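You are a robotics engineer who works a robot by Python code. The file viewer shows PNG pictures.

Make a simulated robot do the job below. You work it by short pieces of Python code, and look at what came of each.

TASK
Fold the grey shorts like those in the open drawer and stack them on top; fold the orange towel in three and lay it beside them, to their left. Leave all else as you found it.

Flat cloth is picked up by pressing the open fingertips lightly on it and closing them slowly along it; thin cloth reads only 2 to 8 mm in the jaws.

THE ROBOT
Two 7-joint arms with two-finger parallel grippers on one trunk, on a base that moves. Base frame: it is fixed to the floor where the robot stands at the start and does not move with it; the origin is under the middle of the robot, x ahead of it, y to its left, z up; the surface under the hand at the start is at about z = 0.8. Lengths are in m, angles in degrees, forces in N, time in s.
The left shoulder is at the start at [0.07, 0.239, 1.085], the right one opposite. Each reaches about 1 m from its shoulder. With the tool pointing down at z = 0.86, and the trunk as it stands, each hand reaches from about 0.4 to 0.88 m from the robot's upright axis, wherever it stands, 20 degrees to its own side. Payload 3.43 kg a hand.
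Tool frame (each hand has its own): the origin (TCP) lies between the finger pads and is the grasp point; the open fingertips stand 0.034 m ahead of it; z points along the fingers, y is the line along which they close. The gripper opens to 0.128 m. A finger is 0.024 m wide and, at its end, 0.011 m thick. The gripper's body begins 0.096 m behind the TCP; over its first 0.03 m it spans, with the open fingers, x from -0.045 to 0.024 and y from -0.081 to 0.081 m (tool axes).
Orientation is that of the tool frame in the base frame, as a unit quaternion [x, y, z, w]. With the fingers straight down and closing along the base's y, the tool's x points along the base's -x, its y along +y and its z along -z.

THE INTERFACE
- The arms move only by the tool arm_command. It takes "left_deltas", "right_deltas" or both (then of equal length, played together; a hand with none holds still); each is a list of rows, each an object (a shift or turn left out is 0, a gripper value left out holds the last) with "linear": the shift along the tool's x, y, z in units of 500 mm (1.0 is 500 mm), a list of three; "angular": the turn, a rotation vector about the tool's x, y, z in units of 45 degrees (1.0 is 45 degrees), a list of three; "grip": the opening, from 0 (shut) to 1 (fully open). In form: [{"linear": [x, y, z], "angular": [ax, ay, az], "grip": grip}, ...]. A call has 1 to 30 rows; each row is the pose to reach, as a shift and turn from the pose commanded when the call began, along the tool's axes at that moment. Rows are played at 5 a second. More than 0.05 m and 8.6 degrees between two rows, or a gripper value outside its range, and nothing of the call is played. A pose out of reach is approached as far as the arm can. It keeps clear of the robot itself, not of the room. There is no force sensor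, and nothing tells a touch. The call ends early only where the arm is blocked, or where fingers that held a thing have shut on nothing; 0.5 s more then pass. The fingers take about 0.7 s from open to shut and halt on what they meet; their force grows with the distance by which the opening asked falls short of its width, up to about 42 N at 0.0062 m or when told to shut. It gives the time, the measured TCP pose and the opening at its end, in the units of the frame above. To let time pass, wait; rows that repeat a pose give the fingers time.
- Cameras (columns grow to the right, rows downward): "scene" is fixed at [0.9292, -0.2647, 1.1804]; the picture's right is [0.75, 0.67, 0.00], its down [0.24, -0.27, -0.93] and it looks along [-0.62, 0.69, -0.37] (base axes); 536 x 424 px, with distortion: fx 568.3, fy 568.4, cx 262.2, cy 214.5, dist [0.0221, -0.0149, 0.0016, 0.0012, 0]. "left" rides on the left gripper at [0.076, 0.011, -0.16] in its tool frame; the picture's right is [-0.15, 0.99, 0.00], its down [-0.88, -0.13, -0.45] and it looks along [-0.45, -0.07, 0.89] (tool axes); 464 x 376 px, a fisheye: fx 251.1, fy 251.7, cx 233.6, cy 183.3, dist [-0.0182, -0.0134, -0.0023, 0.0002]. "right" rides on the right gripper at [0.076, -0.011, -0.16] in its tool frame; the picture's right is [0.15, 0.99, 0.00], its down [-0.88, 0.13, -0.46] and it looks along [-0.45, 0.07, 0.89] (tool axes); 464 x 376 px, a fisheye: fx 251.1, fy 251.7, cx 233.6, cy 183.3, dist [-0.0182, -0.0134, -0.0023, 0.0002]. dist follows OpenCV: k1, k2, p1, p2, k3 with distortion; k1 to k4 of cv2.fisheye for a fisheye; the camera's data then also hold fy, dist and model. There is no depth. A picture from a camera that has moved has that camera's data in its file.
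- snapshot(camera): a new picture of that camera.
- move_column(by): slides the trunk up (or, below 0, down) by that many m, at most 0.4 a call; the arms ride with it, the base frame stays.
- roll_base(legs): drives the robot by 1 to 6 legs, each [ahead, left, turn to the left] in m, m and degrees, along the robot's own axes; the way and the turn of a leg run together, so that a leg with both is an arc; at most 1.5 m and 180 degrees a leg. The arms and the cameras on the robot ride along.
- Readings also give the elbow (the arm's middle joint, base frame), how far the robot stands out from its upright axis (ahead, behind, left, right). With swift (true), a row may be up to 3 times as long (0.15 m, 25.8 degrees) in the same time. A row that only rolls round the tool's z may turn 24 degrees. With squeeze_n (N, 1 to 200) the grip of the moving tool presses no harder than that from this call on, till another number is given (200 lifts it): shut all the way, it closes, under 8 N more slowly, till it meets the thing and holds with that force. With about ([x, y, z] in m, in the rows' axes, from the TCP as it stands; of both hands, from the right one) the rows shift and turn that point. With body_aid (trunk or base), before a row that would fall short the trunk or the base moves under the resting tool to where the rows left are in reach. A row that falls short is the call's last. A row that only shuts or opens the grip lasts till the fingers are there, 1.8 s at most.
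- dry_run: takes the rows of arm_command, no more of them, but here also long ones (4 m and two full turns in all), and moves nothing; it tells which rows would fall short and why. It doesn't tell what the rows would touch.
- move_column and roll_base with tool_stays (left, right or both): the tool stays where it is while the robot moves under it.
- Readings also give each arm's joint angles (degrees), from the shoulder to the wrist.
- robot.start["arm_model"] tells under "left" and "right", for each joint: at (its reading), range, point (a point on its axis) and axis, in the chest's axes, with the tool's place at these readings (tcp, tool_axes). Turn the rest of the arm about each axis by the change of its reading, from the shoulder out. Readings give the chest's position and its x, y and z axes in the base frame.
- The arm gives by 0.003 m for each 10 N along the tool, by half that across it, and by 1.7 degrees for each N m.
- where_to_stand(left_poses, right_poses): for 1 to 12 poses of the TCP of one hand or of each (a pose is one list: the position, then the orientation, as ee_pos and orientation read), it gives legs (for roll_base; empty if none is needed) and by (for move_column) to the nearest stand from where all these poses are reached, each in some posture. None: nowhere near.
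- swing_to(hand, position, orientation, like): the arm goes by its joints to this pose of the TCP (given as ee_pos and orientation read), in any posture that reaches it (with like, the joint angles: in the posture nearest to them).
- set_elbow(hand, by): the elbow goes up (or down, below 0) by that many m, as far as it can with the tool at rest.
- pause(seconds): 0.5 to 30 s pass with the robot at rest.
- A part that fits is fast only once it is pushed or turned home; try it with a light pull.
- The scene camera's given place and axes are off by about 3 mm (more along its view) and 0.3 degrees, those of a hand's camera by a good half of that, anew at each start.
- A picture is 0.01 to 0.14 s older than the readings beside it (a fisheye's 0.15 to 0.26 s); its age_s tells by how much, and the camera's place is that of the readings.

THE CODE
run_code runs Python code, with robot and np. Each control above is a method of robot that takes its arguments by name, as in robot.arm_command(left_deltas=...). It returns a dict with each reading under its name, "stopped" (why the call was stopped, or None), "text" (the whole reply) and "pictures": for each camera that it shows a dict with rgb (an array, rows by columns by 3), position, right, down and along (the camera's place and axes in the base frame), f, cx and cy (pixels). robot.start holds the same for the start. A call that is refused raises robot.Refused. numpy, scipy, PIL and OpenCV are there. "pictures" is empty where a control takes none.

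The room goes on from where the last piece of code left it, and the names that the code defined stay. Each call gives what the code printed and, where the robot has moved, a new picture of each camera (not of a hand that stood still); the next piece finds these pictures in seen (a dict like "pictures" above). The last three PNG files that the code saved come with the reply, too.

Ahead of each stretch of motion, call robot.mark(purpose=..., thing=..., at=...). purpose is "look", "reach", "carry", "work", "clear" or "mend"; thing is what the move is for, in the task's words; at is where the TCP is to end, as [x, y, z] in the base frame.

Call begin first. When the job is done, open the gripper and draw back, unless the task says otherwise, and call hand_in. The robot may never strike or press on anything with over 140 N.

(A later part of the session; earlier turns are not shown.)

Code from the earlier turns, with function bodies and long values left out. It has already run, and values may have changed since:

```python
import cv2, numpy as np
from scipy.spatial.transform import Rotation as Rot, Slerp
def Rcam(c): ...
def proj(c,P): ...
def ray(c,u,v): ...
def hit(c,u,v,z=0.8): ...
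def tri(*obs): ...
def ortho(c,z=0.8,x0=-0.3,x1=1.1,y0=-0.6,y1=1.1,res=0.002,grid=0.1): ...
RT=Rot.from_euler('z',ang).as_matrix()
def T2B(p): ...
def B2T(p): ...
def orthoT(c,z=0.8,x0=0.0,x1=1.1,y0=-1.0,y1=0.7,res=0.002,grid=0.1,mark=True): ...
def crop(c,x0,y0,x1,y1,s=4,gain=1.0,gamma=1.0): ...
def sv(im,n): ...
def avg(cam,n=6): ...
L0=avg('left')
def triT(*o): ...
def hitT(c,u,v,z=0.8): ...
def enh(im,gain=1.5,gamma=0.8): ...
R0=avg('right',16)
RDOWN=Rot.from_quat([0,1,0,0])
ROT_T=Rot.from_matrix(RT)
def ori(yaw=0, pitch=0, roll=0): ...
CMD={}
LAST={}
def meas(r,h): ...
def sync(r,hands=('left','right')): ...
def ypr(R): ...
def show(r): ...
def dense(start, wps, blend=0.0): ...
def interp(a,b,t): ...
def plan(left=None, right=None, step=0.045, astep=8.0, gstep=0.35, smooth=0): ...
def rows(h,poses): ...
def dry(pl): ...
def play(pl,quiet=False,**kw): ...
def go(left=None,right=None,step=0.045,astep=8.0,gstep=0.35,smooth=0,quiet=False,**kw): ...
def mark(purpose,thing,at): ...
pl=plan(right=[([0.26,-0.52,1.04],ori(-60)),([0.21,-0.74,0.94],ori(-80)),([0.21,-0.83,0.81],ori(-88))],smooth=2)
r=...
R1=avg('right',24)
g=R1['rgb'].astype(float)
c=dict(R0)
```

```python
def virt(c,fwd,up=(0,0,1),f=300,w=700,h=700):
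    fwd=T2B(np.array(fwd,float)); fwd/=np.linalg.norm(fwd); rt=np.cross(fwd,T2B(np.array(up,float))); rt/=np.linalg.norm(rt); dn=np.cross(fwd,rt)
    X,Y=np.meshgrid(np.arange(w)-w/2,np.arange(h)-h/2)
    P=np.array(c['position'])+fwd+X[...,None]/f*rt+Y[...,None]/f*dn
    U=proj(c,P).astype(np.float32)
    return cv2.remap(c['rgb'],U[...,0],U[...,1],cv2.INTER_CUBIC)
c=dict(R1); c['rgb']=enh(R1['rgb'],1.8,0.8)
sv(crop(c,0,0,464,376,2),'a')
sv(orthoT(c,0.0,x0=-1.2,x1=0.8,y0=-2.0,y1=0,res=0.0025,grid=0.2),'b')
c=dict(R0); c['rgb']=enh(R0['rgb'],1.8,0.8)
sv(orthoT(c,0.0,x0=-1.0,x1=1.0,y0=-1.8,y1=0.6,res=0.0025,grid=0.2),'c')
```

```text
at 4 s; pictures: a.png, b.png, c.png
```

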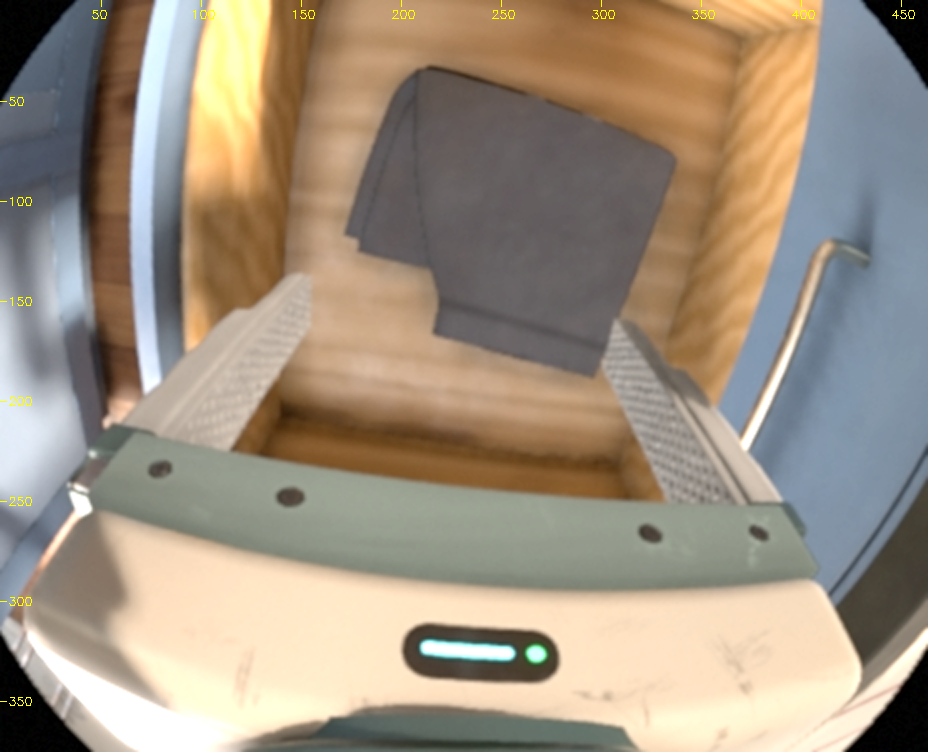

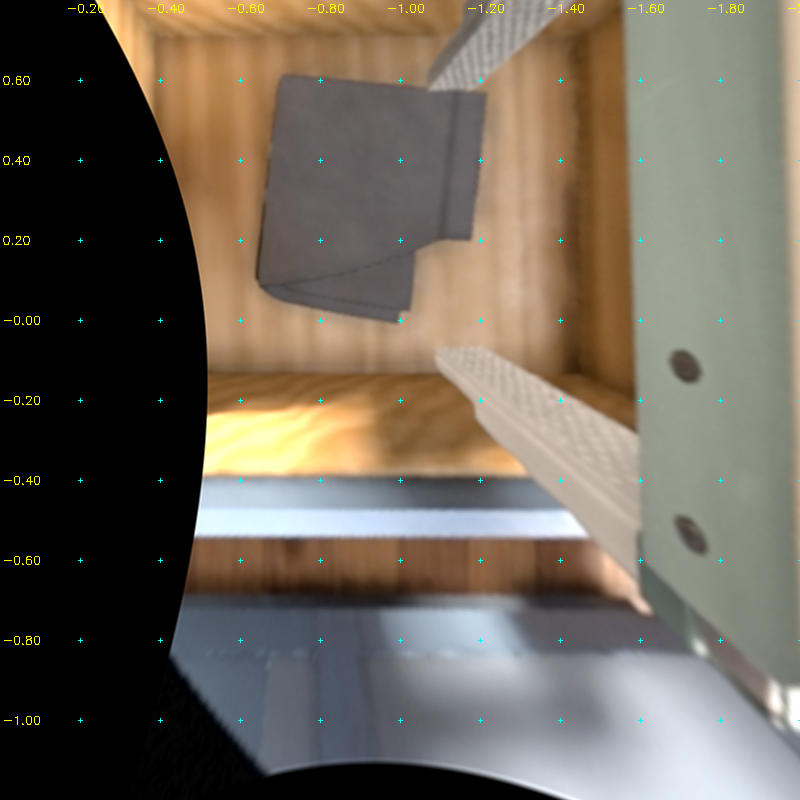

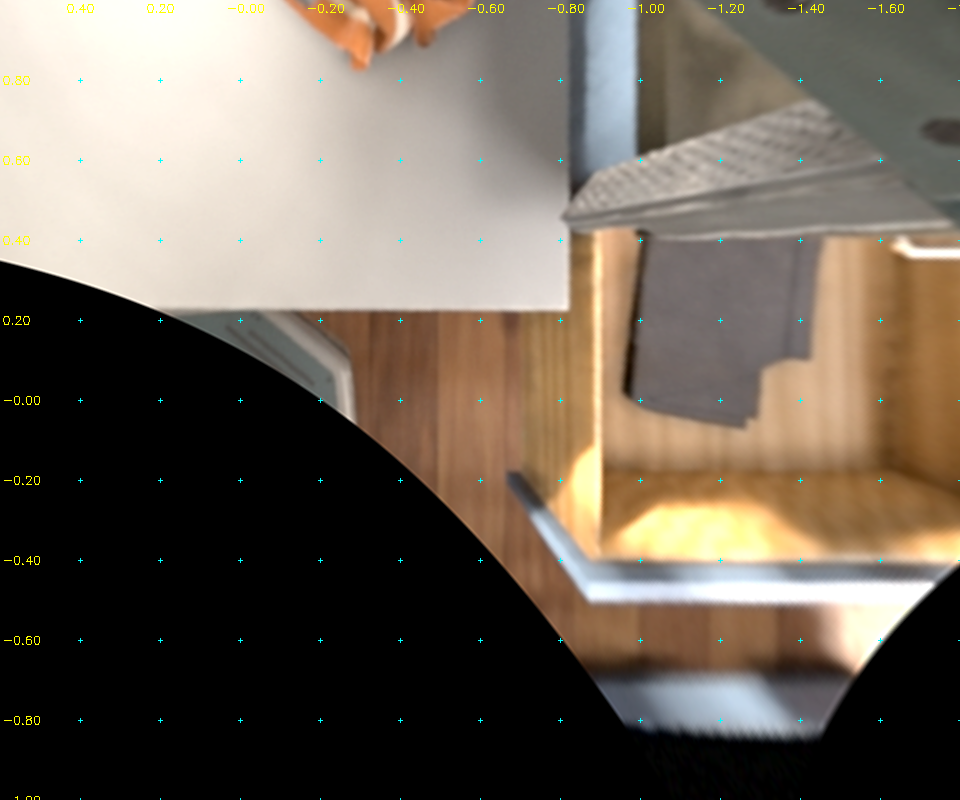

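```python
pR=B2T([0.60,-0.06,1.10]); pL=B2T([0.62,0.24,1.10])
l0=CMD['left'][0]
pl=plan(left=[(l0+(pL-l0)*0.2,),(l0+(pL-l0)*0.6,),(pL,ori(-39.6))],
        right=[([0.21,-0.76,0.97],ori(-78)),([0.29,-0.57,1.09],ori(-56)),(pR,ori(-39.6))],smooth=2)
r=dry(pl)
def base_uv():
    b=LAST['robot x, y, heading']; return B2T([b[0],b[1],0])[:2], b[2]-39.6
def leg_to(u,v,head):
    # one leg (an arc) that ends at this stand, table frame
    (u0,v0),h0=base_uv(); d=Rot.from_euler('z',-h0,degrees=True).apply([u-u0,v-v0,0])[:2]; th=np.radians(head-h0)
    if abs(th)>1e-3:
        M=np.array([[np.sin(th),-(1-np.cos(th))],[1-np.cos(th),np.sin(th)]])/th; d=np.linalg.solve(M,d)
    return [float(d[0]),float(d[1]),float(head-h0)]
if 'short' not in r['text']:
    mark('reach','grey shorts',[0.54,0.34,1.10])
    r=play(pl)
    lg=leg_to(-0.08,0.10,0); print(lg)
    r=robot.roll_base(legs=[lg]); sync(r); show(r); print(r['stands out'])
```

```text
15 rows: every row is in reach
t=8.7 stopped=None
 left: p=[ 0.63   -0.2102  1.1003] ypr=[-39.6  -0.1  -0.1] gap=0.128 elbow=[0.57 0.13 1.31] q=[131, 35, -116, 88, 122, -91, 46]
 right: p=[ 0.4232 -0.4288  1.1011] ypr=[-39.8   0.2   0.1] gap=0.128 elbow=[ 0.11 -0.56  1.27] q=[116, 20, -90, 86, -66, 100, -112]
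 base uv=[0.003 0.001] head=-39.7 chest z=1.0846
[-0.11372051869383988, 0.06636739852656948, 39.7]
t=11.3 stopped=None
 left: p=[0.5369 0.3378 1.1006] ypr=[ 0.2 -0.1 -0.1] gap=0.128 elbow=[0.28 0.56 1.32] q=[131, 35, -116, 88, 122, -91, 46]
 right: p=[0.5177 0.0371 1.1012] ypr=[0.  0.1 0.1] gap=0.128 elbow=[ 0.36 -0.26  1.27] q=[116, 20, -90, 86, -66, 100, -112]
 base uv=[-0.081  0.096] head=0.1 chest z=1.0846
[0.67, 0.3, 0.55, 0.42]
at 11 s; pictures: scene, right, left
```

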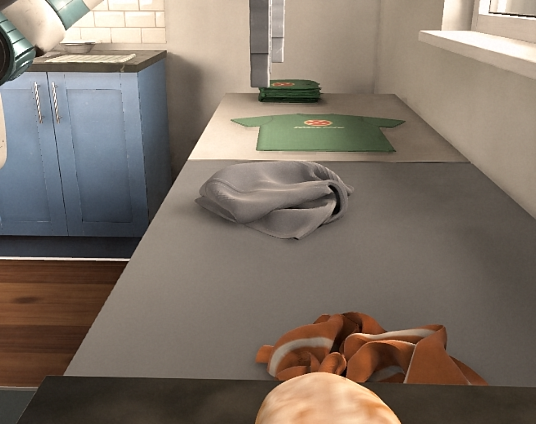

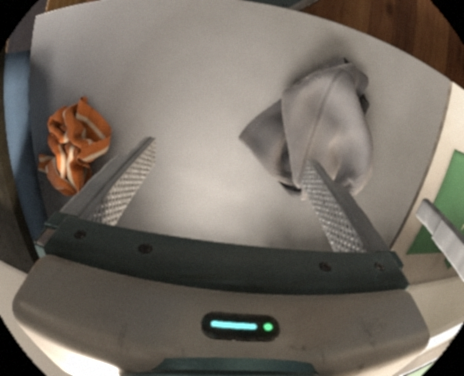

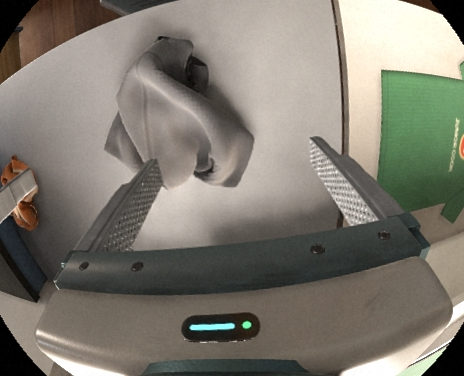

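```python
L2=avg('left',16); R2=avg('right',16); C2=avg('scene',8)
def stretch(im,lo=1,hi=99.5):
    a,b=np.percentile(im,[lo,hi]); return np.clip((im.astype(float)-a)/(b-a)*255,0,255).astype(np.uint8)
def crop2(c,x0,y0,x1,y1,s=5,sharp=0.8):
    d=dict(c); im=c['rgb'].astype(float)
    im=im+sharp*(im-cv2.GaussianBlur(im,(0,0),1.5))
    a,b=np.percentile(im[y0:y1,x0:x1],[0.5,99.5]); d['rgb']=np.clip((im-a)/(b-a)*255,0,255).astype(np.uint8)
    return crop(d,x0,y0,x1,y1,s)
sv(crop2(L2,95,25,265,200,6),'a'); sv(crop2(R2,230,45,385,210,6),'b'); sv(crop2(C2,185,150,365,248,6),'c')
```

```text
at 11 s; pictures: a.png, b.png, c.png
```

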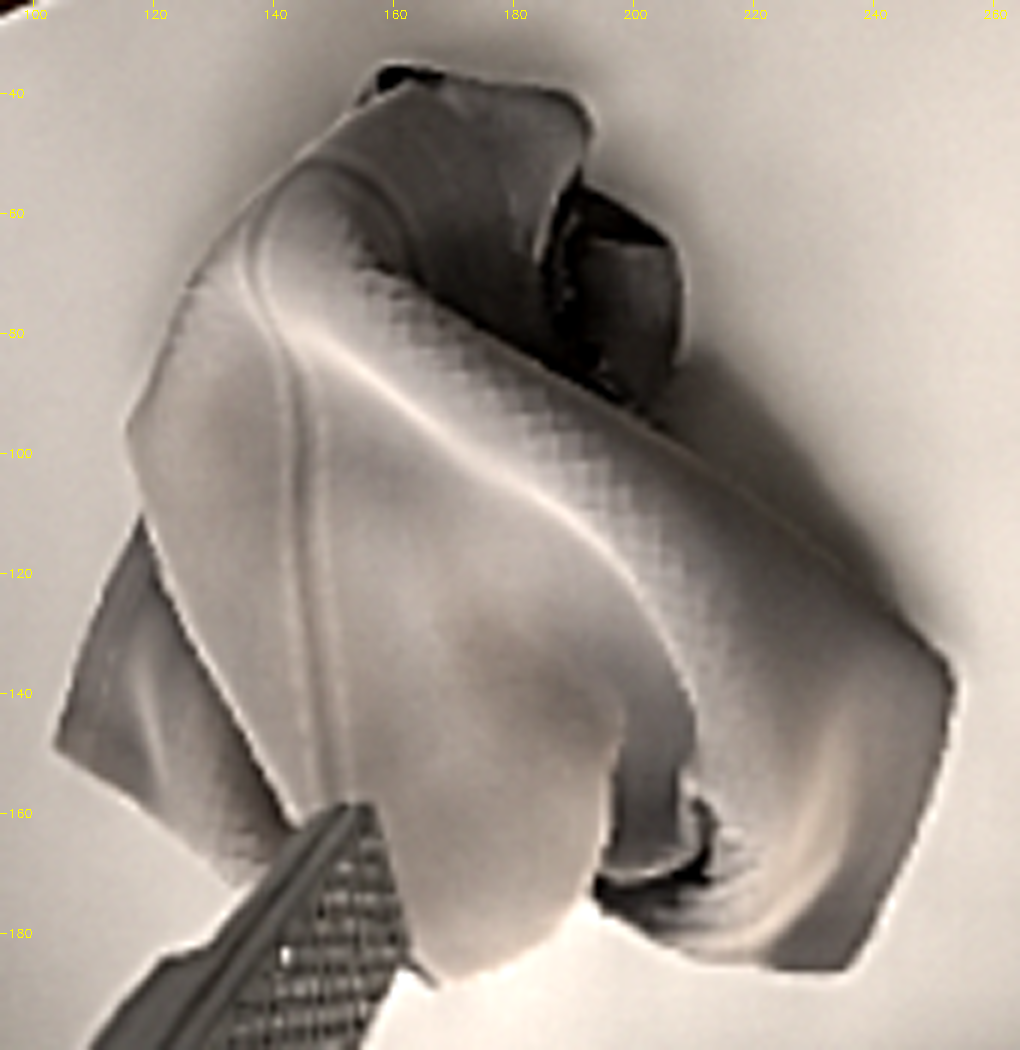

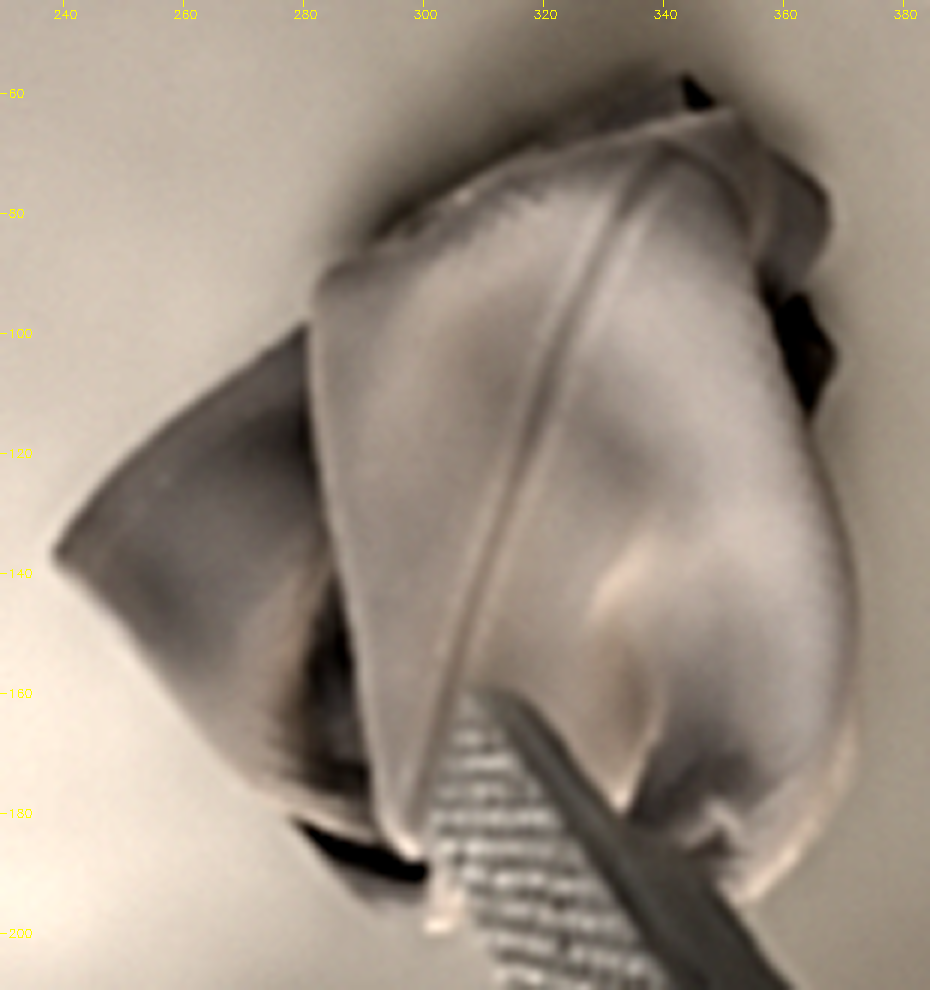

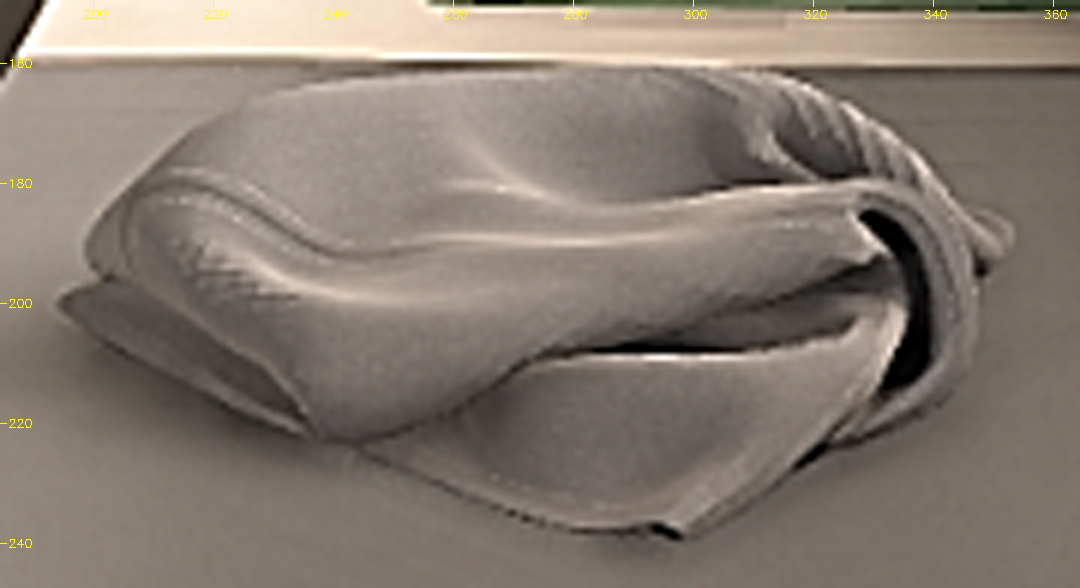

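```python
print('A seam end',triT((L0,300,78),(C2,326,182),(R2,297,182)))
print('A2',triT((L0,305,79),(C2,328,184)))
print('B',triT((L2,191,42),(R2,367,80)))
print('C',triT((L2,158,36),(R2,344,57),(C2,194,200)))
print('D',triT((L2,116,97),(R2,282,93),(C2,238,222)),triT((L2,116,97),(R2,282,93)))
print('hem corner',triT((L2,103,149),(R2,238,136),(C2,297,239)))
print('E',triT((L2,205,65),(R2,368,104)))
print('F',triT((L2,162,38),(R2,351,63),(C2,199,193)))
print('G',triT((L2,236,186),(L0,372,54),(C2,353,189)))
print('seam apex',triT((L2,148,52),(R2,341,69)))
def epi(c1,p,c2,zs=np.arange(0.8,0.921,0.02)):
    print([ (round(z,2),proj(c2,hit(c1,*p,z)).round(0).tolist()) for z in zs])
for p in [(149,150),(145,120),(143,90),(137,70),(148,52),(160,60),(163,68),(254,138),(190,110),(185,68)]:
    print(p); epi(L2,p,R2); epi(L2,p,C2)
```

```text
A seam end (array([0.628, 0.174, 0.863]), array([0.0047, 0.0034, 0.0034]))
A2 (array([0.634, 0.182, 0.858]), array([0.005, 0.005]))
B (array([0.411, 0.281, 0.814]), array([0.0031, 0.0031]))
C (array([0.381, 0.224, 0.808]), array([0.0005, 0.0033, 0.0034]))
D (array([0.475, 0.118, 0.808]), array([0.0013, 0.0061, 0.0051])) (array([0.478, 0.119, 0.813]), array([0.0032, 0.0032]))
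hem corner (array([0.574, 0.053, 0.805]), array([0.0009, 0.0027, 0.002 ]))
E (array([0.457, 0.298, 0.81 ]), array([0.0031, 0.0031]))
F (array([0.389, 0.234, 0.819]), array([0.0012, 0.0038, 0.0032]))
G (array([0.698, 0.318, 0.804]), array([0.0024, 0.0041, 0.0064]))
seam apex (array([0.411, 0.21 , 0.839]), array([0.0006, 0.0006]))
(149, 150)
[(np.float64(0.8), [287.0, 153.0]), (np.float64(0.82), [294.0, 154.0]), (np.float64(0.84), [301.0, 156.0]), (np.float64(0.86), [309.0, 158.0]), (np.float64(0.88), [317.0, 160.0]), (np.float64(0.9), [326.0, 162.0]), (np.float64(0.92), [336.0, 164.0])]
[(np.float64(0.8), [310.0, 218.0]), (np.float64(0.82), [306.0, 206.0]), (np.float64(0.84), [303.0, 194.0]), (np.float64(0.86), [300.0, 182.0]), (np.float64(0.88), [297.0, 170.0]), (np.float64(0.9), [294.0, 158.0]), (np.float64(0.92), [291.0, 146.0])]
(145, 120)
[(np.float64(0.8), [297.0, 124.0]), (np.float64(0.82), [304.0, 126.0]), (np.float64(0.84), [312.0, 127.0]), (np.float64(0.86), [320.0, 130.0]), (np.float64(0.88), [328.0, 132.0]), (np.float64(0.9), [338.0, 135.0]), (np.float64(0.92), [347.0, 138.0])]
[(np.float64(0.8), [275.0, 216.0]), (np.float64(0.82), [274.0, 204.0]), (np.float64(0.84), [272.0, 193.0]), (np.float64(0.86), [270.0, 181.0]), (np.float64(0.88), [269.0, 169.0]), (np.float64(0.9), [267.0, 157.0]), (np.float64(0.92), [266.0, 145.0])]
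(143, 90)
[(np.float64(0.8), [309.0, 95.0]), (np.float64(0.82), [316.0, 97.0]), (np.float64(0.84), [323.0, 100.0]), (np.float64(0.86), [331.0, 102.0]), (np.float64(0.88), [340.0, 105.0]), (np.float64(0.9), [349.0, 108.0]), (np.float64(0.92), [359.0, 112.0])]
[(np.float64(0.8), [243.0, 214.0]), (np.float64(0.82), [243.0, 202.0]), (np.float64(0.84), [243.0, 191.0]), (np.float64(0.86), [243.0, 179.0]), (np.float64(0.88), [242.0, 167.0]), (np.float64(0.9), [242.0, 156.0]), (np.float64(0.92), [242.0, 144.0])]
(137, 70)
[(np.float64(0.8), [311.0, 74.0]), (np.float64(0.82), [318.0, 76.0]), (np.float64(0.84), [326.0, 79.0]), (np.float64(0.86), [334.0, 82.0]), (np.float64(0.88), [343.0, 85.0]), (np.float64(0.9), [352.0, 88.0]), (np.float64(0.92), [362.0, 92.0])]
[(np.float64(0.8), [220.0, 214.0]), (np.float64(0.82), [221.0, 203.0]), (np.float64(0.84), [222.0, 191.0]), (np.float64(0.86), [223.0, 179.0]), (np.float64(0.88), [224.0, 168.0]), (np.float64(0.9), [224.0, 156.0]), (np.float64(0.92), [225.0, 144.0])]
(148, 52)
[(np.float64(0.8), [327.0, 63.0]), (np.float64(0.82), [334.0, 66.0]), (np.float64(0.84), [342.0, 69.0]), (np.float64(0.86), [349.0, 72.0]), (np.float64(0.88), [358.0, 75.0]), (np.float64(0.9), [366.0, 79.0]), (np.float64(0.92), [376.0, 83.0])]
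[(np.float64(0.8), [207.0, 209.0]), (np.float64(0.82), [208.0, 198.0]), (np.float64(0.84), [210.0, 186.0]), (np.float64(0.86), [211.0, 175.0]), (np.float64(0.88), [212.0, 164.0]), (np.float64(0.9), [214.0, 153.0]), (np.float64(0.92), [215.0, 141.0])]
(160, 60)
[(np.float64(0.8), [335.0, 77.0]), (np.float64(0.82), [341.0, 79.0]), (np.float64(0.84), [348.0, 82.0]), (np.float64(0.86), [356.0, 85.0]), (np.float64(0.88), [364.0, 88.0]), (np.float64(0.9), [372.0, 91.0]), (np.float64(0.92), [381.0, 95.0])]
[(np.float64(0.8), [219.0, 205.0]), (np.float64(0.82), [220.0, 194.0]), (np.float64(0.84), [221.0, 183.0]), (np.float64(0.86), [222.0, 172.0]), (np.float64(0.88), [223.0, 161.0]), (np.float64(0.9), [223.0, 150.0]), (np.float64(0.92), [224.0, 139.0])]
(163, 68)
[(np.float64(0.8), [334.0, 85.0]), (np.float64(0.82), [341.0, 87.0]), (np.float64(0.84), [348.0, 90.0]), (np.float64(0.86), [355.0, 93.0]), (np.float64(0.88), [363.0, 96.0]), (np.float64(0.9), [371.0, 99.0]), (np.float64(0.92), [380.0, 103.0])]
[(np.float64(0.8), [228.0, 205.0]), (np.float64(0.82), [229.0, 194.0]), (np.float64(0.84), [229.0, 183.0]), (np.float64(0.86), [229.0, 172.0]), (np.float64(0.88), [230.0, 161.0]), (np.float64(0.9), [230.0, 150.0]), (np.float64(0.92), [231.0, 139.0])]
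(254, 138)
[(np.float64(0.8), [372.0, 172.0]), (np.float64(0.82), [376.0, 173.0]), (np.float64(0.84), [381.0, 175.0]), (np.float64(0.86), [386.0, 176.0]), (np.float64(0.88), [392.0, 178.0]), (np.float64(0.9), [398.0, 179.0]), (np.float64(0.92), [404.0, 181.0])]
[(np.float64(0.8), [310.0, 182.0]), (np.float64(0.82), [307.0, 173.0]), (np.float64(0.84), [304.0, 164.0]), (np.float64(0.86), [302.0, 155.0]), (np.float64(0.88), [299.0, 146.0]), (np.float64(0.9), [296.0, 136.0]), (np.float64(0.92), [293.0, 127.0])]
(190, 110)
[(np.float64(0.8), [340.0, 132.0]), (np.float64(0.82), [346.0, 134.0]), (np.float64(0.84), [352.0, 136.0]), (np.float64(0.86), [359.0, 138.0]), (np.float64(0.88), [366.0, 140.0]), (np.float64(0.9), [373.0, 143.0]), (np.float64(0.92), [382.0, 145.0])]
[(np.float64(0.8), [275.0, 199.0]), (np.float64(0.82), [273.0, 189.0]), (np.float64(0.84), [272.0, 178.0]), (np.float64(0.86), [271.0, 168.0]), (np.float64(0.88), [269.0, 157.0]), (np.float64(0.9), [268.0, 147.0]), (np.float64(0.92), [266.0, 136.0])]
(185, 68)
[(np.float64(0.8), [351.0, 95.0]), (np.float64(0.82), [357.0, 97.0]), (np.float64(0.84), [364.0, 99.0]), (np.float64(0.86), [370.0, 102.0]), (np.float64(0.88), [378.0, 105.0]), (np.float64(0.9), [385.0, 108.0]), (np.float64(0.92), [393.0, 112.0])]
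[(np.float64(0.8), [235.0, 198.0]), (np.float64(0.82), [235.0, 187.0]), (np.float64(0.84), [235.0, 177.0]), (np.float64(0.86), [235.0, 167.0]), (np.float64(0.88), [235.0, 156.0]), (np.float64(0.9), [235.0, 146.0]), (np.float64(0.92), [236.0, 135.0])]
at 11 s; pictures: none, as the robot has not moved
```

```python
pl=plan(left=[([0.49,0.28,0.98],ori(0))],right=[([0.62,0.03,0.99],ori(0,0,12))])
r=dry(pl)
if 'short' not in r['text']:
    mark('reach','grey shorts',[0.49,0.28,0.98]); r=play(pl)
    L3=avg('left',16); R3=avg('right',16)
    sv(crop2(L3,60,20,340,260,4),'a'); sv(crop2(R3,170,0,440,250,4),'b')
```

```text
4 rows: every row is in reach
t=12.7 stopped=None
 left: p=[0.4893 0.2796 0.98  ] ypr=[ 0.2 -0.   0. ] gap=0.128 elbow=[0.3  0.55 1.29] q=[125, 34, -119, 106, 116, -76, 61]
 right: p=[0.6203 0.0292 0.9902] ypr=[ 0.2 -0.1 12. ] gap=0.128 elbow=[ 0.39 -0.27  1.17] q=[102, 21, -89, 74, -74, 88, -126]
 base uv=[-0.081  0.096] head=0.1 chest z=1.0845
at 13 s; pictures: scene, right, left, a.png, b.png
```

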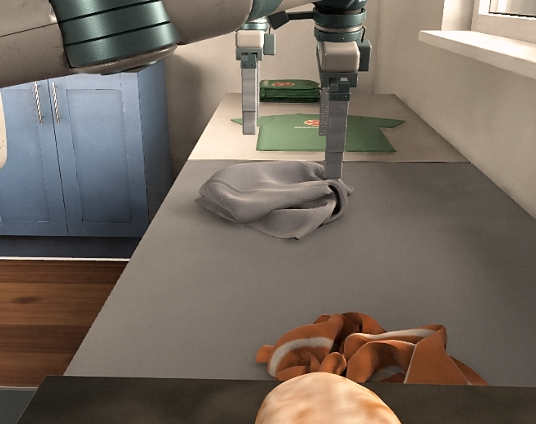

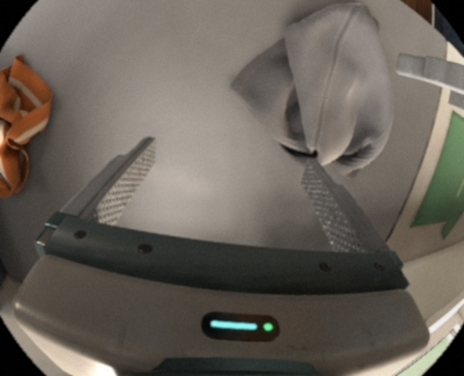

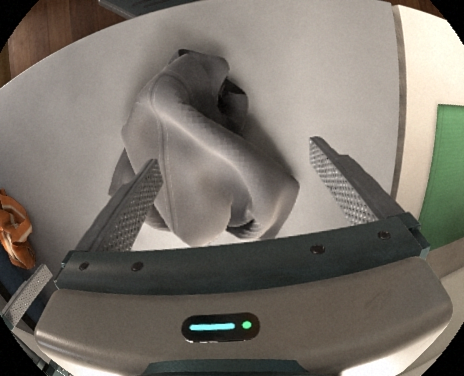

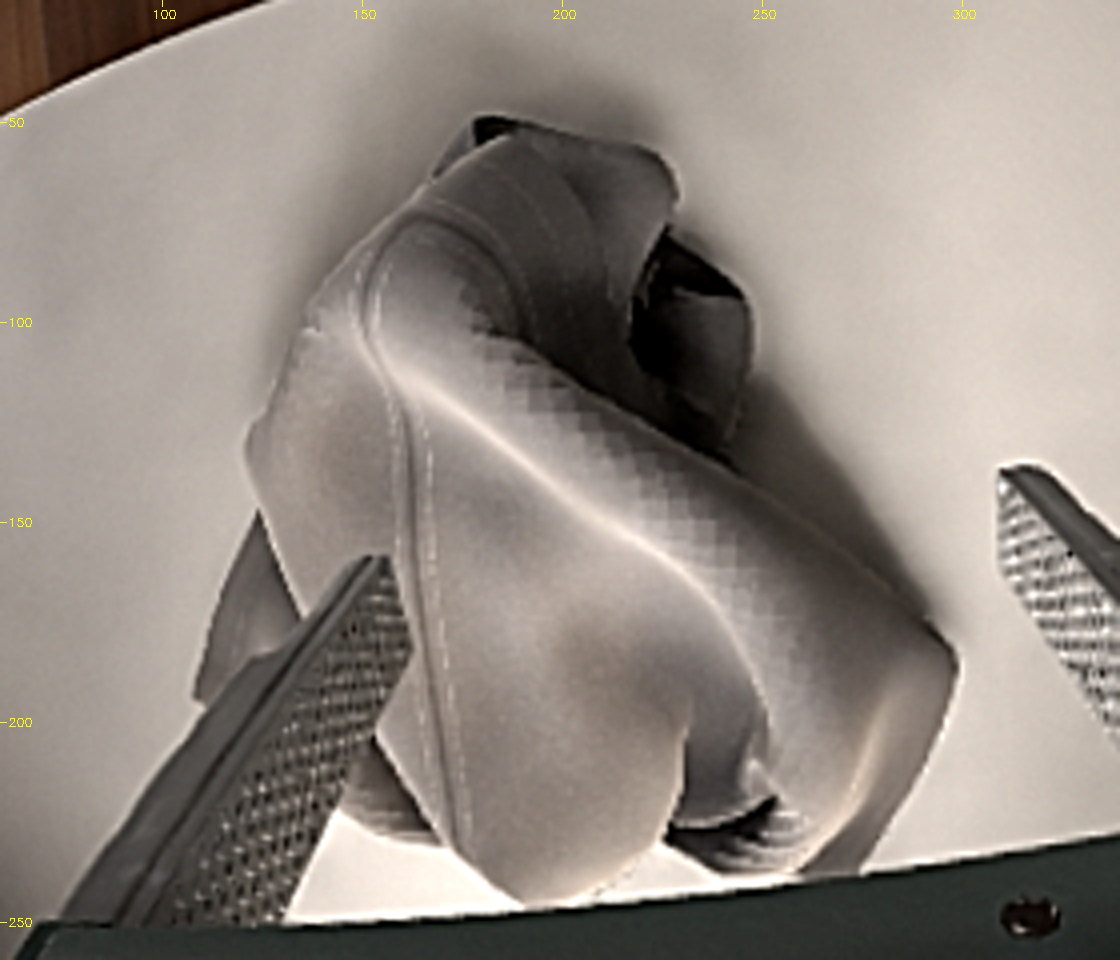

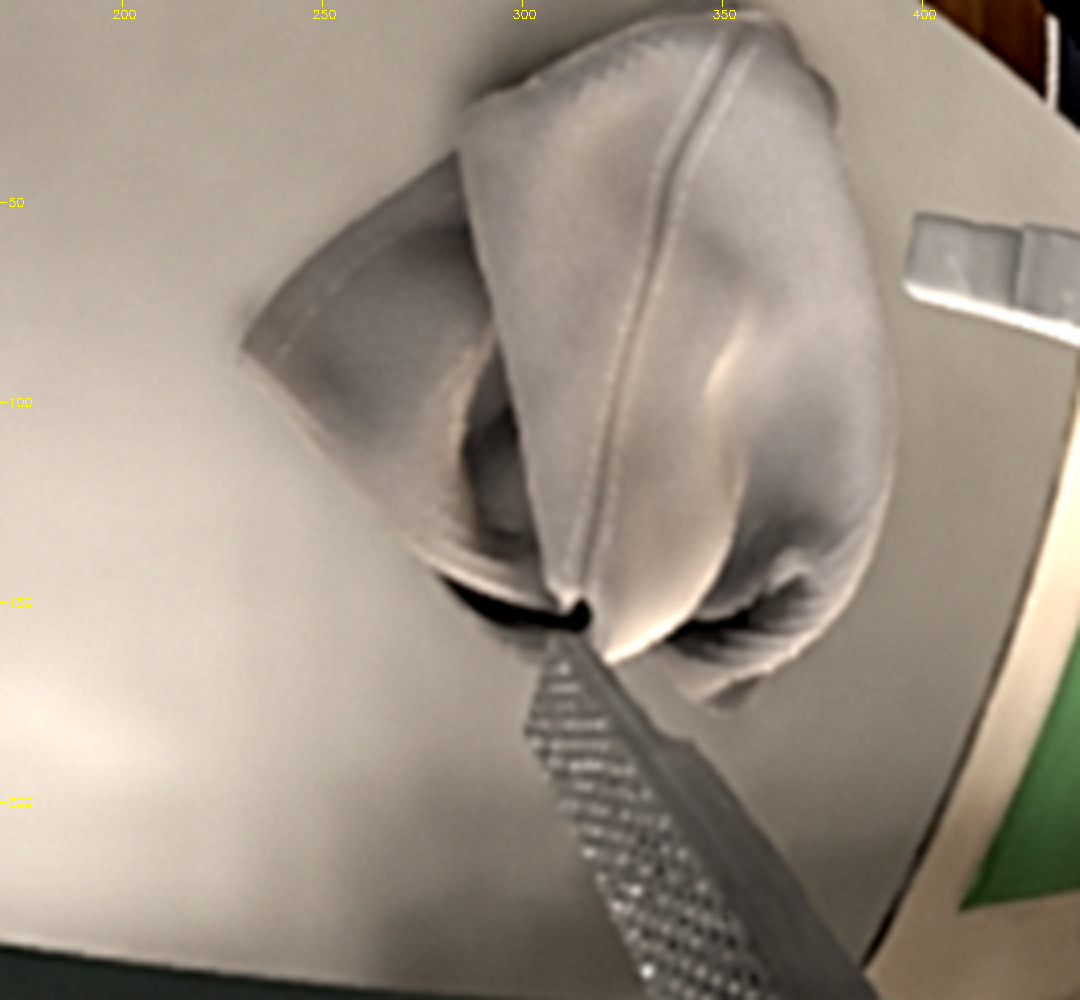

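```python
def crop3(c,x0,y0,x1,y1,s=6,k=2.5,sig=4):
    g=np.log(c['rgb'].astype(float).mean(2)+8); b=cv2.GaussianBlur(g,(0,0),sig)
    o=0.5*b+k*np.clip(g-b,-0.12,0.12)+0.3*(g-b); a,z=np.percentile(o[y0:y1,x0:x1],[0.5,99.5])
    d=dict(c); d['rgb']=np.repeat(np.clip((o-a)/(z-a)*255,0,255).astype(np.uint8)[...,None],3,2)
    return crop(d,x0,y0,x1,y1,s)
L3=avg('left',40)
sv(crop3(L3,115,40,260,160,7),'a'); sv(crop3(L0,270,0,385,110,8),'b'); sv(crop3(L3,190,130,310,250,8),'c')
```

```text
at 13 s; pictures: a.png, b.png, c.png
```

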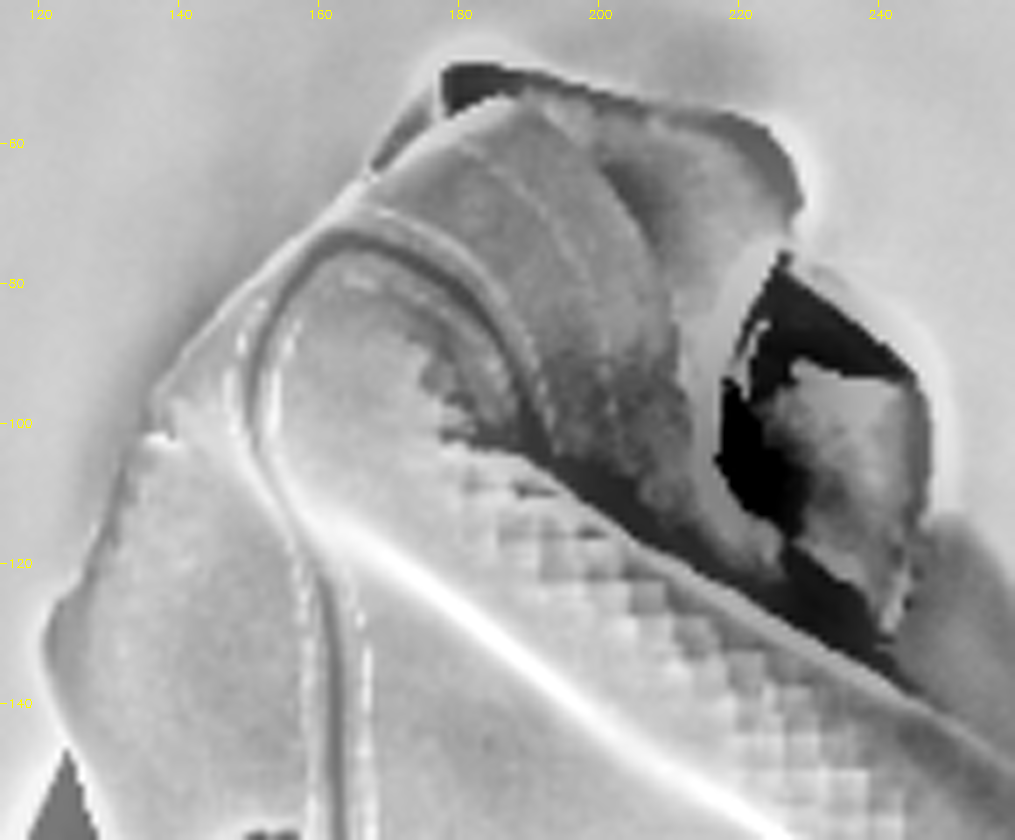

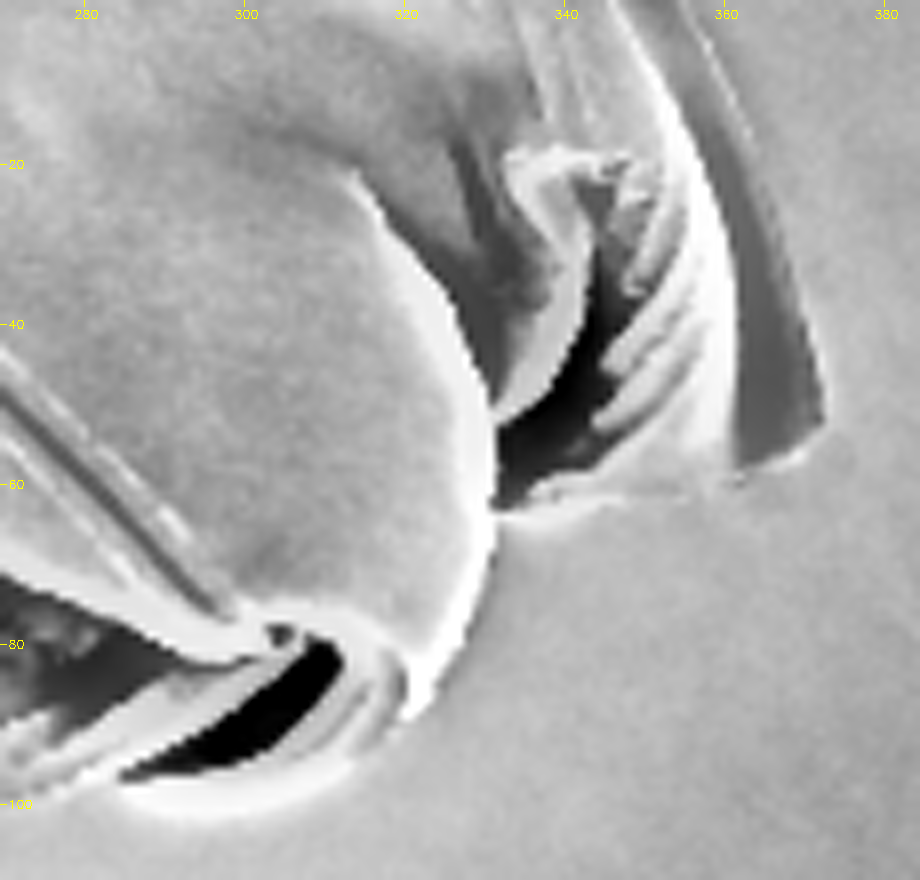

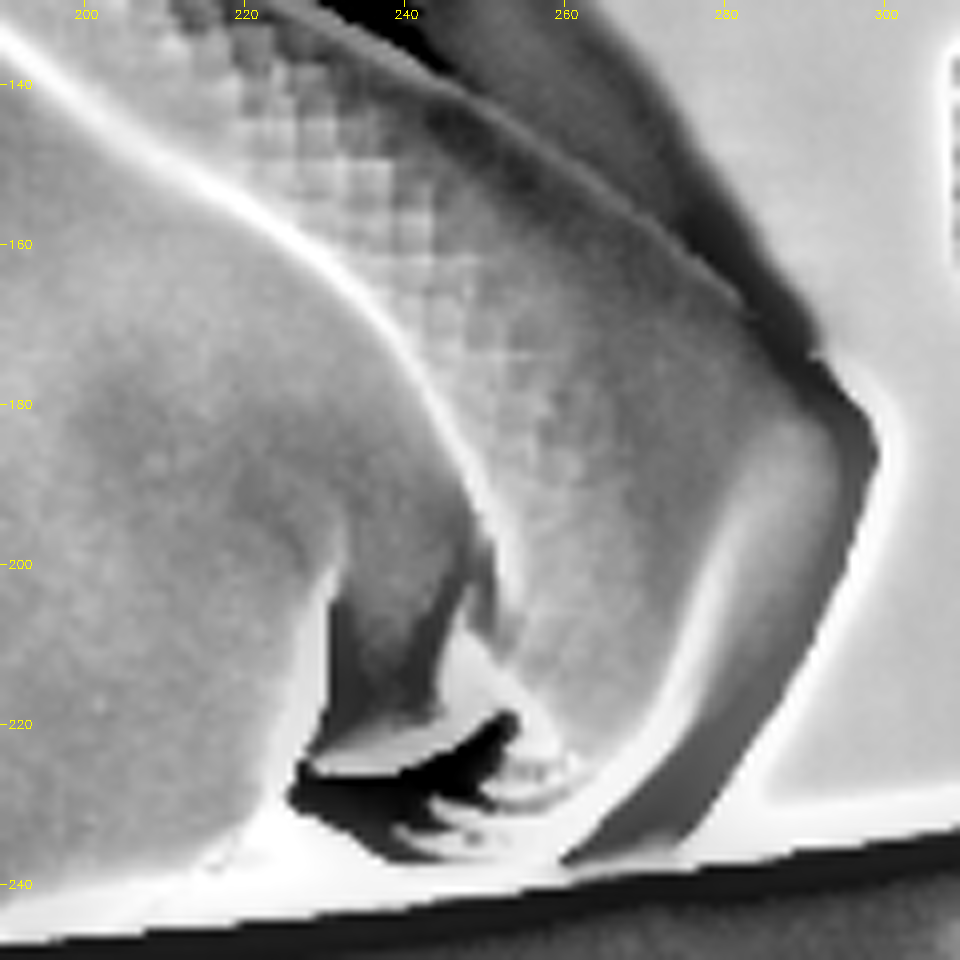

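```python
print('H',triT((L2,103,149),(R2,238,136),(R3,230,87),(L3,108,193)))
print('G',triT((L2,236,186),(R3,350,176)))
print('G2',triT((L2,254,138),(L3,299,187)), hitT(L2,254,138,0.805),hitT(L3,299,187,0.805))
sv(orthoT(dict(L2,rgb=stretch(L2['rgb'],20,97)),0.805,x0=0.3,x1=0.8,y0=-0.05,y1=0.55,res=0.0007,grid=0.05),'a')
sv(orthoT(dict(R3,rgb=stretch(R3['rgb'],10,97)),0.805,x0=0.3,x1=0.8,y0=-0.05,y1=0.55,res=0.0007,grid=0.05),'b')
for uu in (0.86,0.88,0.9,0.92):
    D=B2T(ray(C2,420,32)); o=B2T(C2['position']); D2=B2T(ray(C2,535,57))
    print(uu,(o+D*(uu-o[0])/D[0]).round(3),(o+D2*(uu-o[0])/D2[0]).round(3))
for p in [(440,30),(452,31),(477,30),(419,41),(535,78)]:
    D=B2T(ray(C2,*p)); print(p,(o+D*(1.0-o[0])/D[0]).round(3))
sv(crop(C2,380,0,536,120,5),'c')
```

```text
H (array([0.574, 0.055, 0.807]), array([0.0018, 0.0015, 0.0034, 0.0029]))
G (array([0.704, 0.318, 0.797]), array([0.0002, 0.0002]))
G2 (array([0.603, 0.366, 0.807]), array([0.001, 0.001])) [0.603 0.366 0.805] [0.605 0.365 0.805]
0.86 [0.86  0.601 1.091] [ 0.86  -0.046  1.103]
0.88 [0.88  0.69  1.085] [8.800e-01 1.000e-03 1.098e+00]
0.9 [0.9  0.78 1.08] [0.9   0.049 1.093]
0.92 [0.92  0.869 1.074] [0.92  0.097 1.088]
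(440, 30) [1.    0.971 1.073]
(452, 31) [1.    0.845 1.078]
(477, 30) [1.    0.635 1.093]
(419, 41) [1.    1.228 1.022]
(535, 78) [1.    0.274 1.033]
at 13 s; pictures: a.png, b.png, c.png
```

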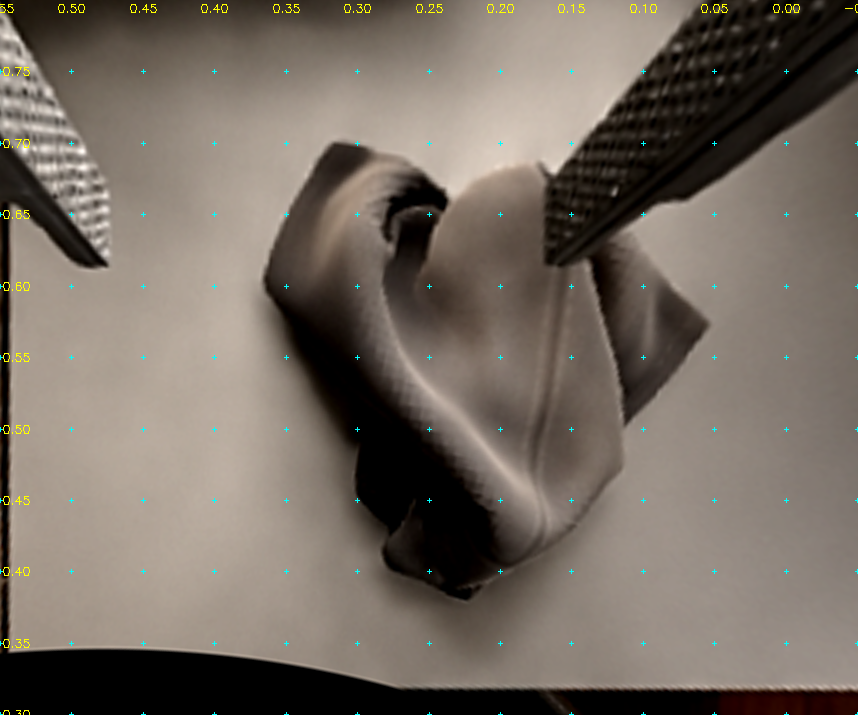

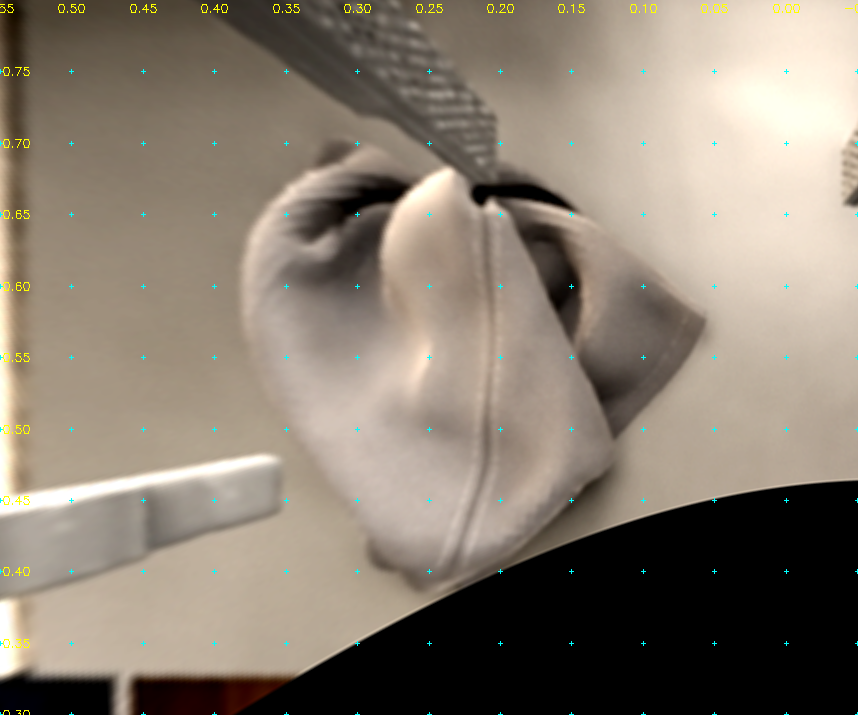

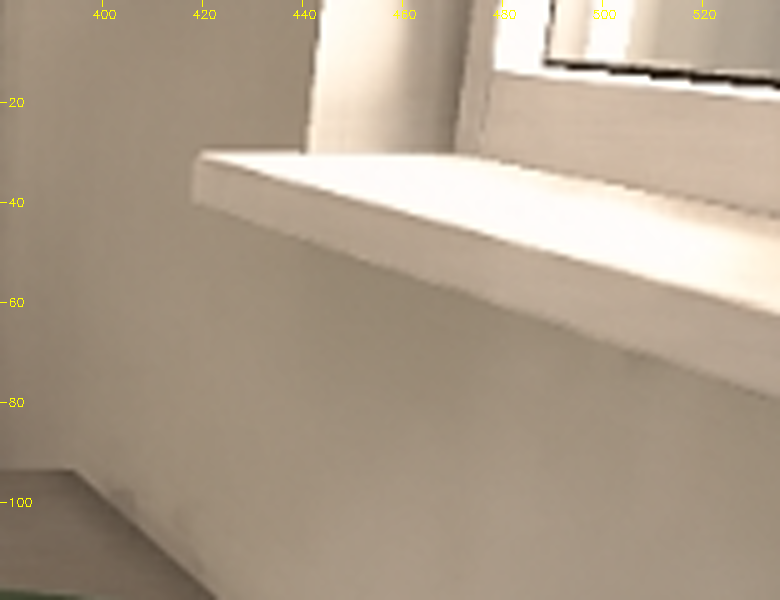

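```python
G=lambda w: w/0.128
pl=plan(left=[([0.655,0.315,0.945],ori(-22),G(0.06)),([0.669,0.312,0.87],ori(-26),G(0.048)),([0.669,0.312,0.834],)],
        right=[([0.572,0.08,0.93],ori(-32),G(0.06)),([0.566,0.089,0.87],ori(-39),G(0.052)),([0.566,0.089,0.834],)],step=[0.04,0.03,0.015])
r=dry(pl)
if 'short' not in r['text']:
    mark('reach','grey shorts',[0.669,0.312,0.834]); r=play(pl)
```

```text
11 rows: every row is in reach
t=15.5 stopped=None
 left: p=[0.6695 0.3109 0.839 ] ypr=[-26.    0.4  -0.4] gap=0.0479 elbow=[0.39 0.49 1.15] q=[102, 24, -116, 66, 109, -75, 11]
 right: p=[0.5665 0.0888 0.8381] ypr=[-39.3   0.2   0.5] gap=0.052 elbow=[ 0.41 -0.21  1.13] q=[97, 14, -102, 84, -82, 80, -72]
 base uv=[-0.081  0.096] head=0.1 chest z=1.085
at 16 s; pictures: scene, right, left
```

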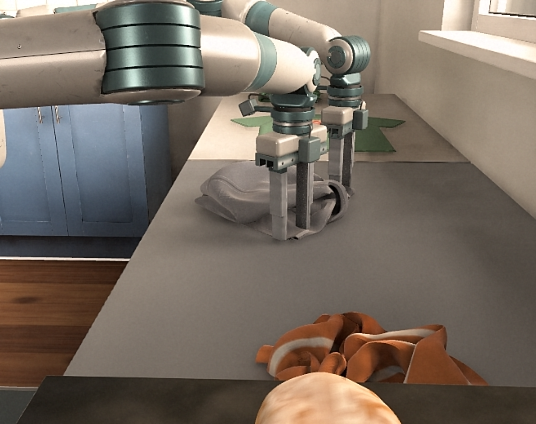

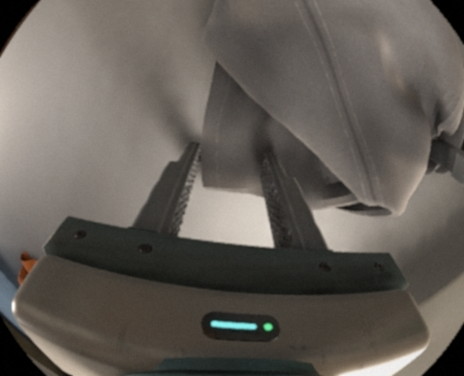

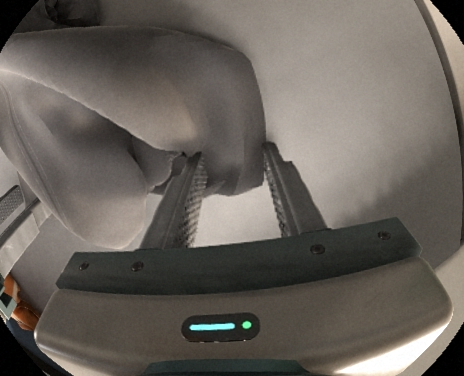

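```python
mark('work','grey shorts',[0.669,0.312,0.90])
pl=plan(left=[([0.669,0.312,0.836],None,G(0.04)),(None,None,0.0),(None,),([0.669,0.312,0.90],)],
        right=[([0.566,0.089,0.8355],None,G(0.044)),(None,None,0.0),(None,),([0.566,0.089,0.90],)],gstep=G(0.008),step=0.025)
r=play(pl)
```

```text
!! stopped/short 0.0612 time_s: 18.1
left_ee_pos: [0.3179, 0.6658, 0.8403]
left_orientation: [-0.118, 0.993, -0.001, 0.003]
left_finger_gap: 0.0124
left_joint angles: [102.1, 24.3, -116.4, 66.8, 109.0, -74.8, 11.4]
left_elbow: [-0.014, 0.62, 1.155]
right_ee_pos: [0.3802, 0.4303, 0.8388]
right_orientation: [-0.003, 1.0, 0.004, -0.001]
right_finger_gap: 0.0158
right_joint angles: [97.0, 13.6, -102.1, 83.6, -82.3, 79.7, -71.9]
right_elbow: [0.451, 0.099, 1.13]
left joints allow a turn about the tool's z of: [180.0, -170.0]
right joints allow a turn about the tool's z of: [250.0, -100.0]
trunk travel left (down, up): [-0.565, 0.375]
robot x, y, heading: [-0.1233, 0.0224, 39.7]
stands out: [0.8, 0.3, 0.48, 0.38]
chest position: [-0.121, 0.0258, 1.0846]
chest axes: [[0.7694, 0.6388, -0.0043], [-0.6388, 0.7694, -0.0005], [0.003, 0.0031, 1.0]]
stopped in row 5 (left hand): the held thing left the tool; the commanded pose is now the measured one
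t=18.1 stopped=stopped in row 5 (left hand): the held thing left the tool; the commanded pose is now the measured one
 left: p=[0.6693 0.3104 0.8403] ypr=[-26.    0.3  -0.2] gap=0.0124 elbow=[0.38 0.49 1.16] q=[102, 24, -116, 67, 109, -75, 11]
 right: p=[0.5672 0.0892 0.8388] ypr=[-39.3  -0.1   0.5] gap=0.0158 elbow=[ 0.41 -0.21  1.13] q=[97, 14, -102, 84, -82, 80, -72]
 base uv=[-0.081  0.096] head=0.1 chest z=1.0846
at 18 s; pictures: scene, right, left
```

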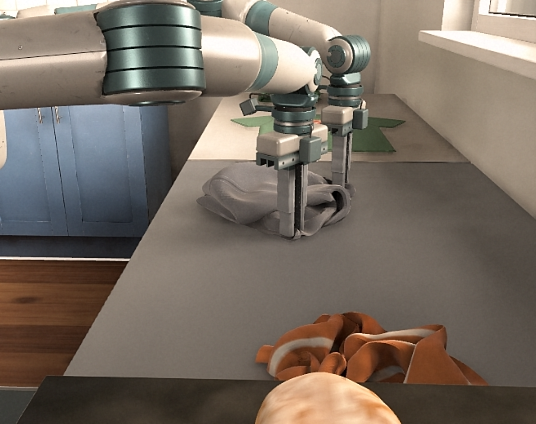

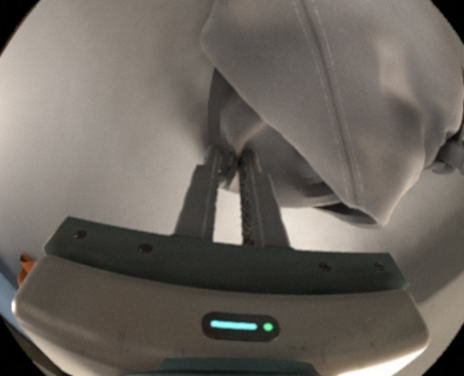

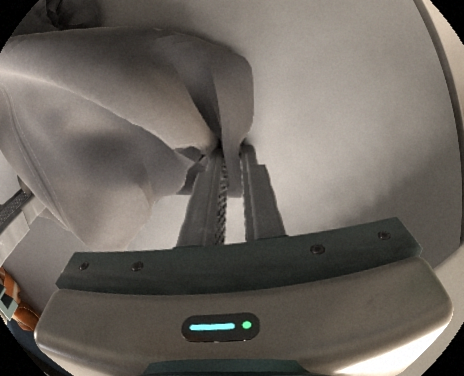

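```python
for h in CMD: CMD[h]=(CMD[h][0],CMD[h][1],0.0)
pl=plan(left=[([0.669,0.311,0.838],ori(-26),0),(None,),(None,),([0.669,0.311,0.90],)],
        right=[([0.567,0.089,0.837],ori(-39),0),(None,),(None,),([0.567,0.089,0.90],)],step=0.025)
r=play(pl)
```

```text
t=20.6 stopped=None
 left: p=[0.6696 0.3111 0.8993] ypr=[-26.    0.2  -0.3] gap=0.0064 elbow=[0.38 0.49 1.19] q=[106, 24, -115, 66, 111, -80, 11]
 right: p=[0.5666 0.0889 0.8989] ypr=[-38.8   0.2   0.1] gap=0.003 elbow=[ 0.41 -0.21  1.16] q=[101, 14, -100, 83, -79, 84, -73]
 base uv=[-0.081  0.096] head=0.1 chest z=1.0857
at 21 s; pictures: scene, right, left
```

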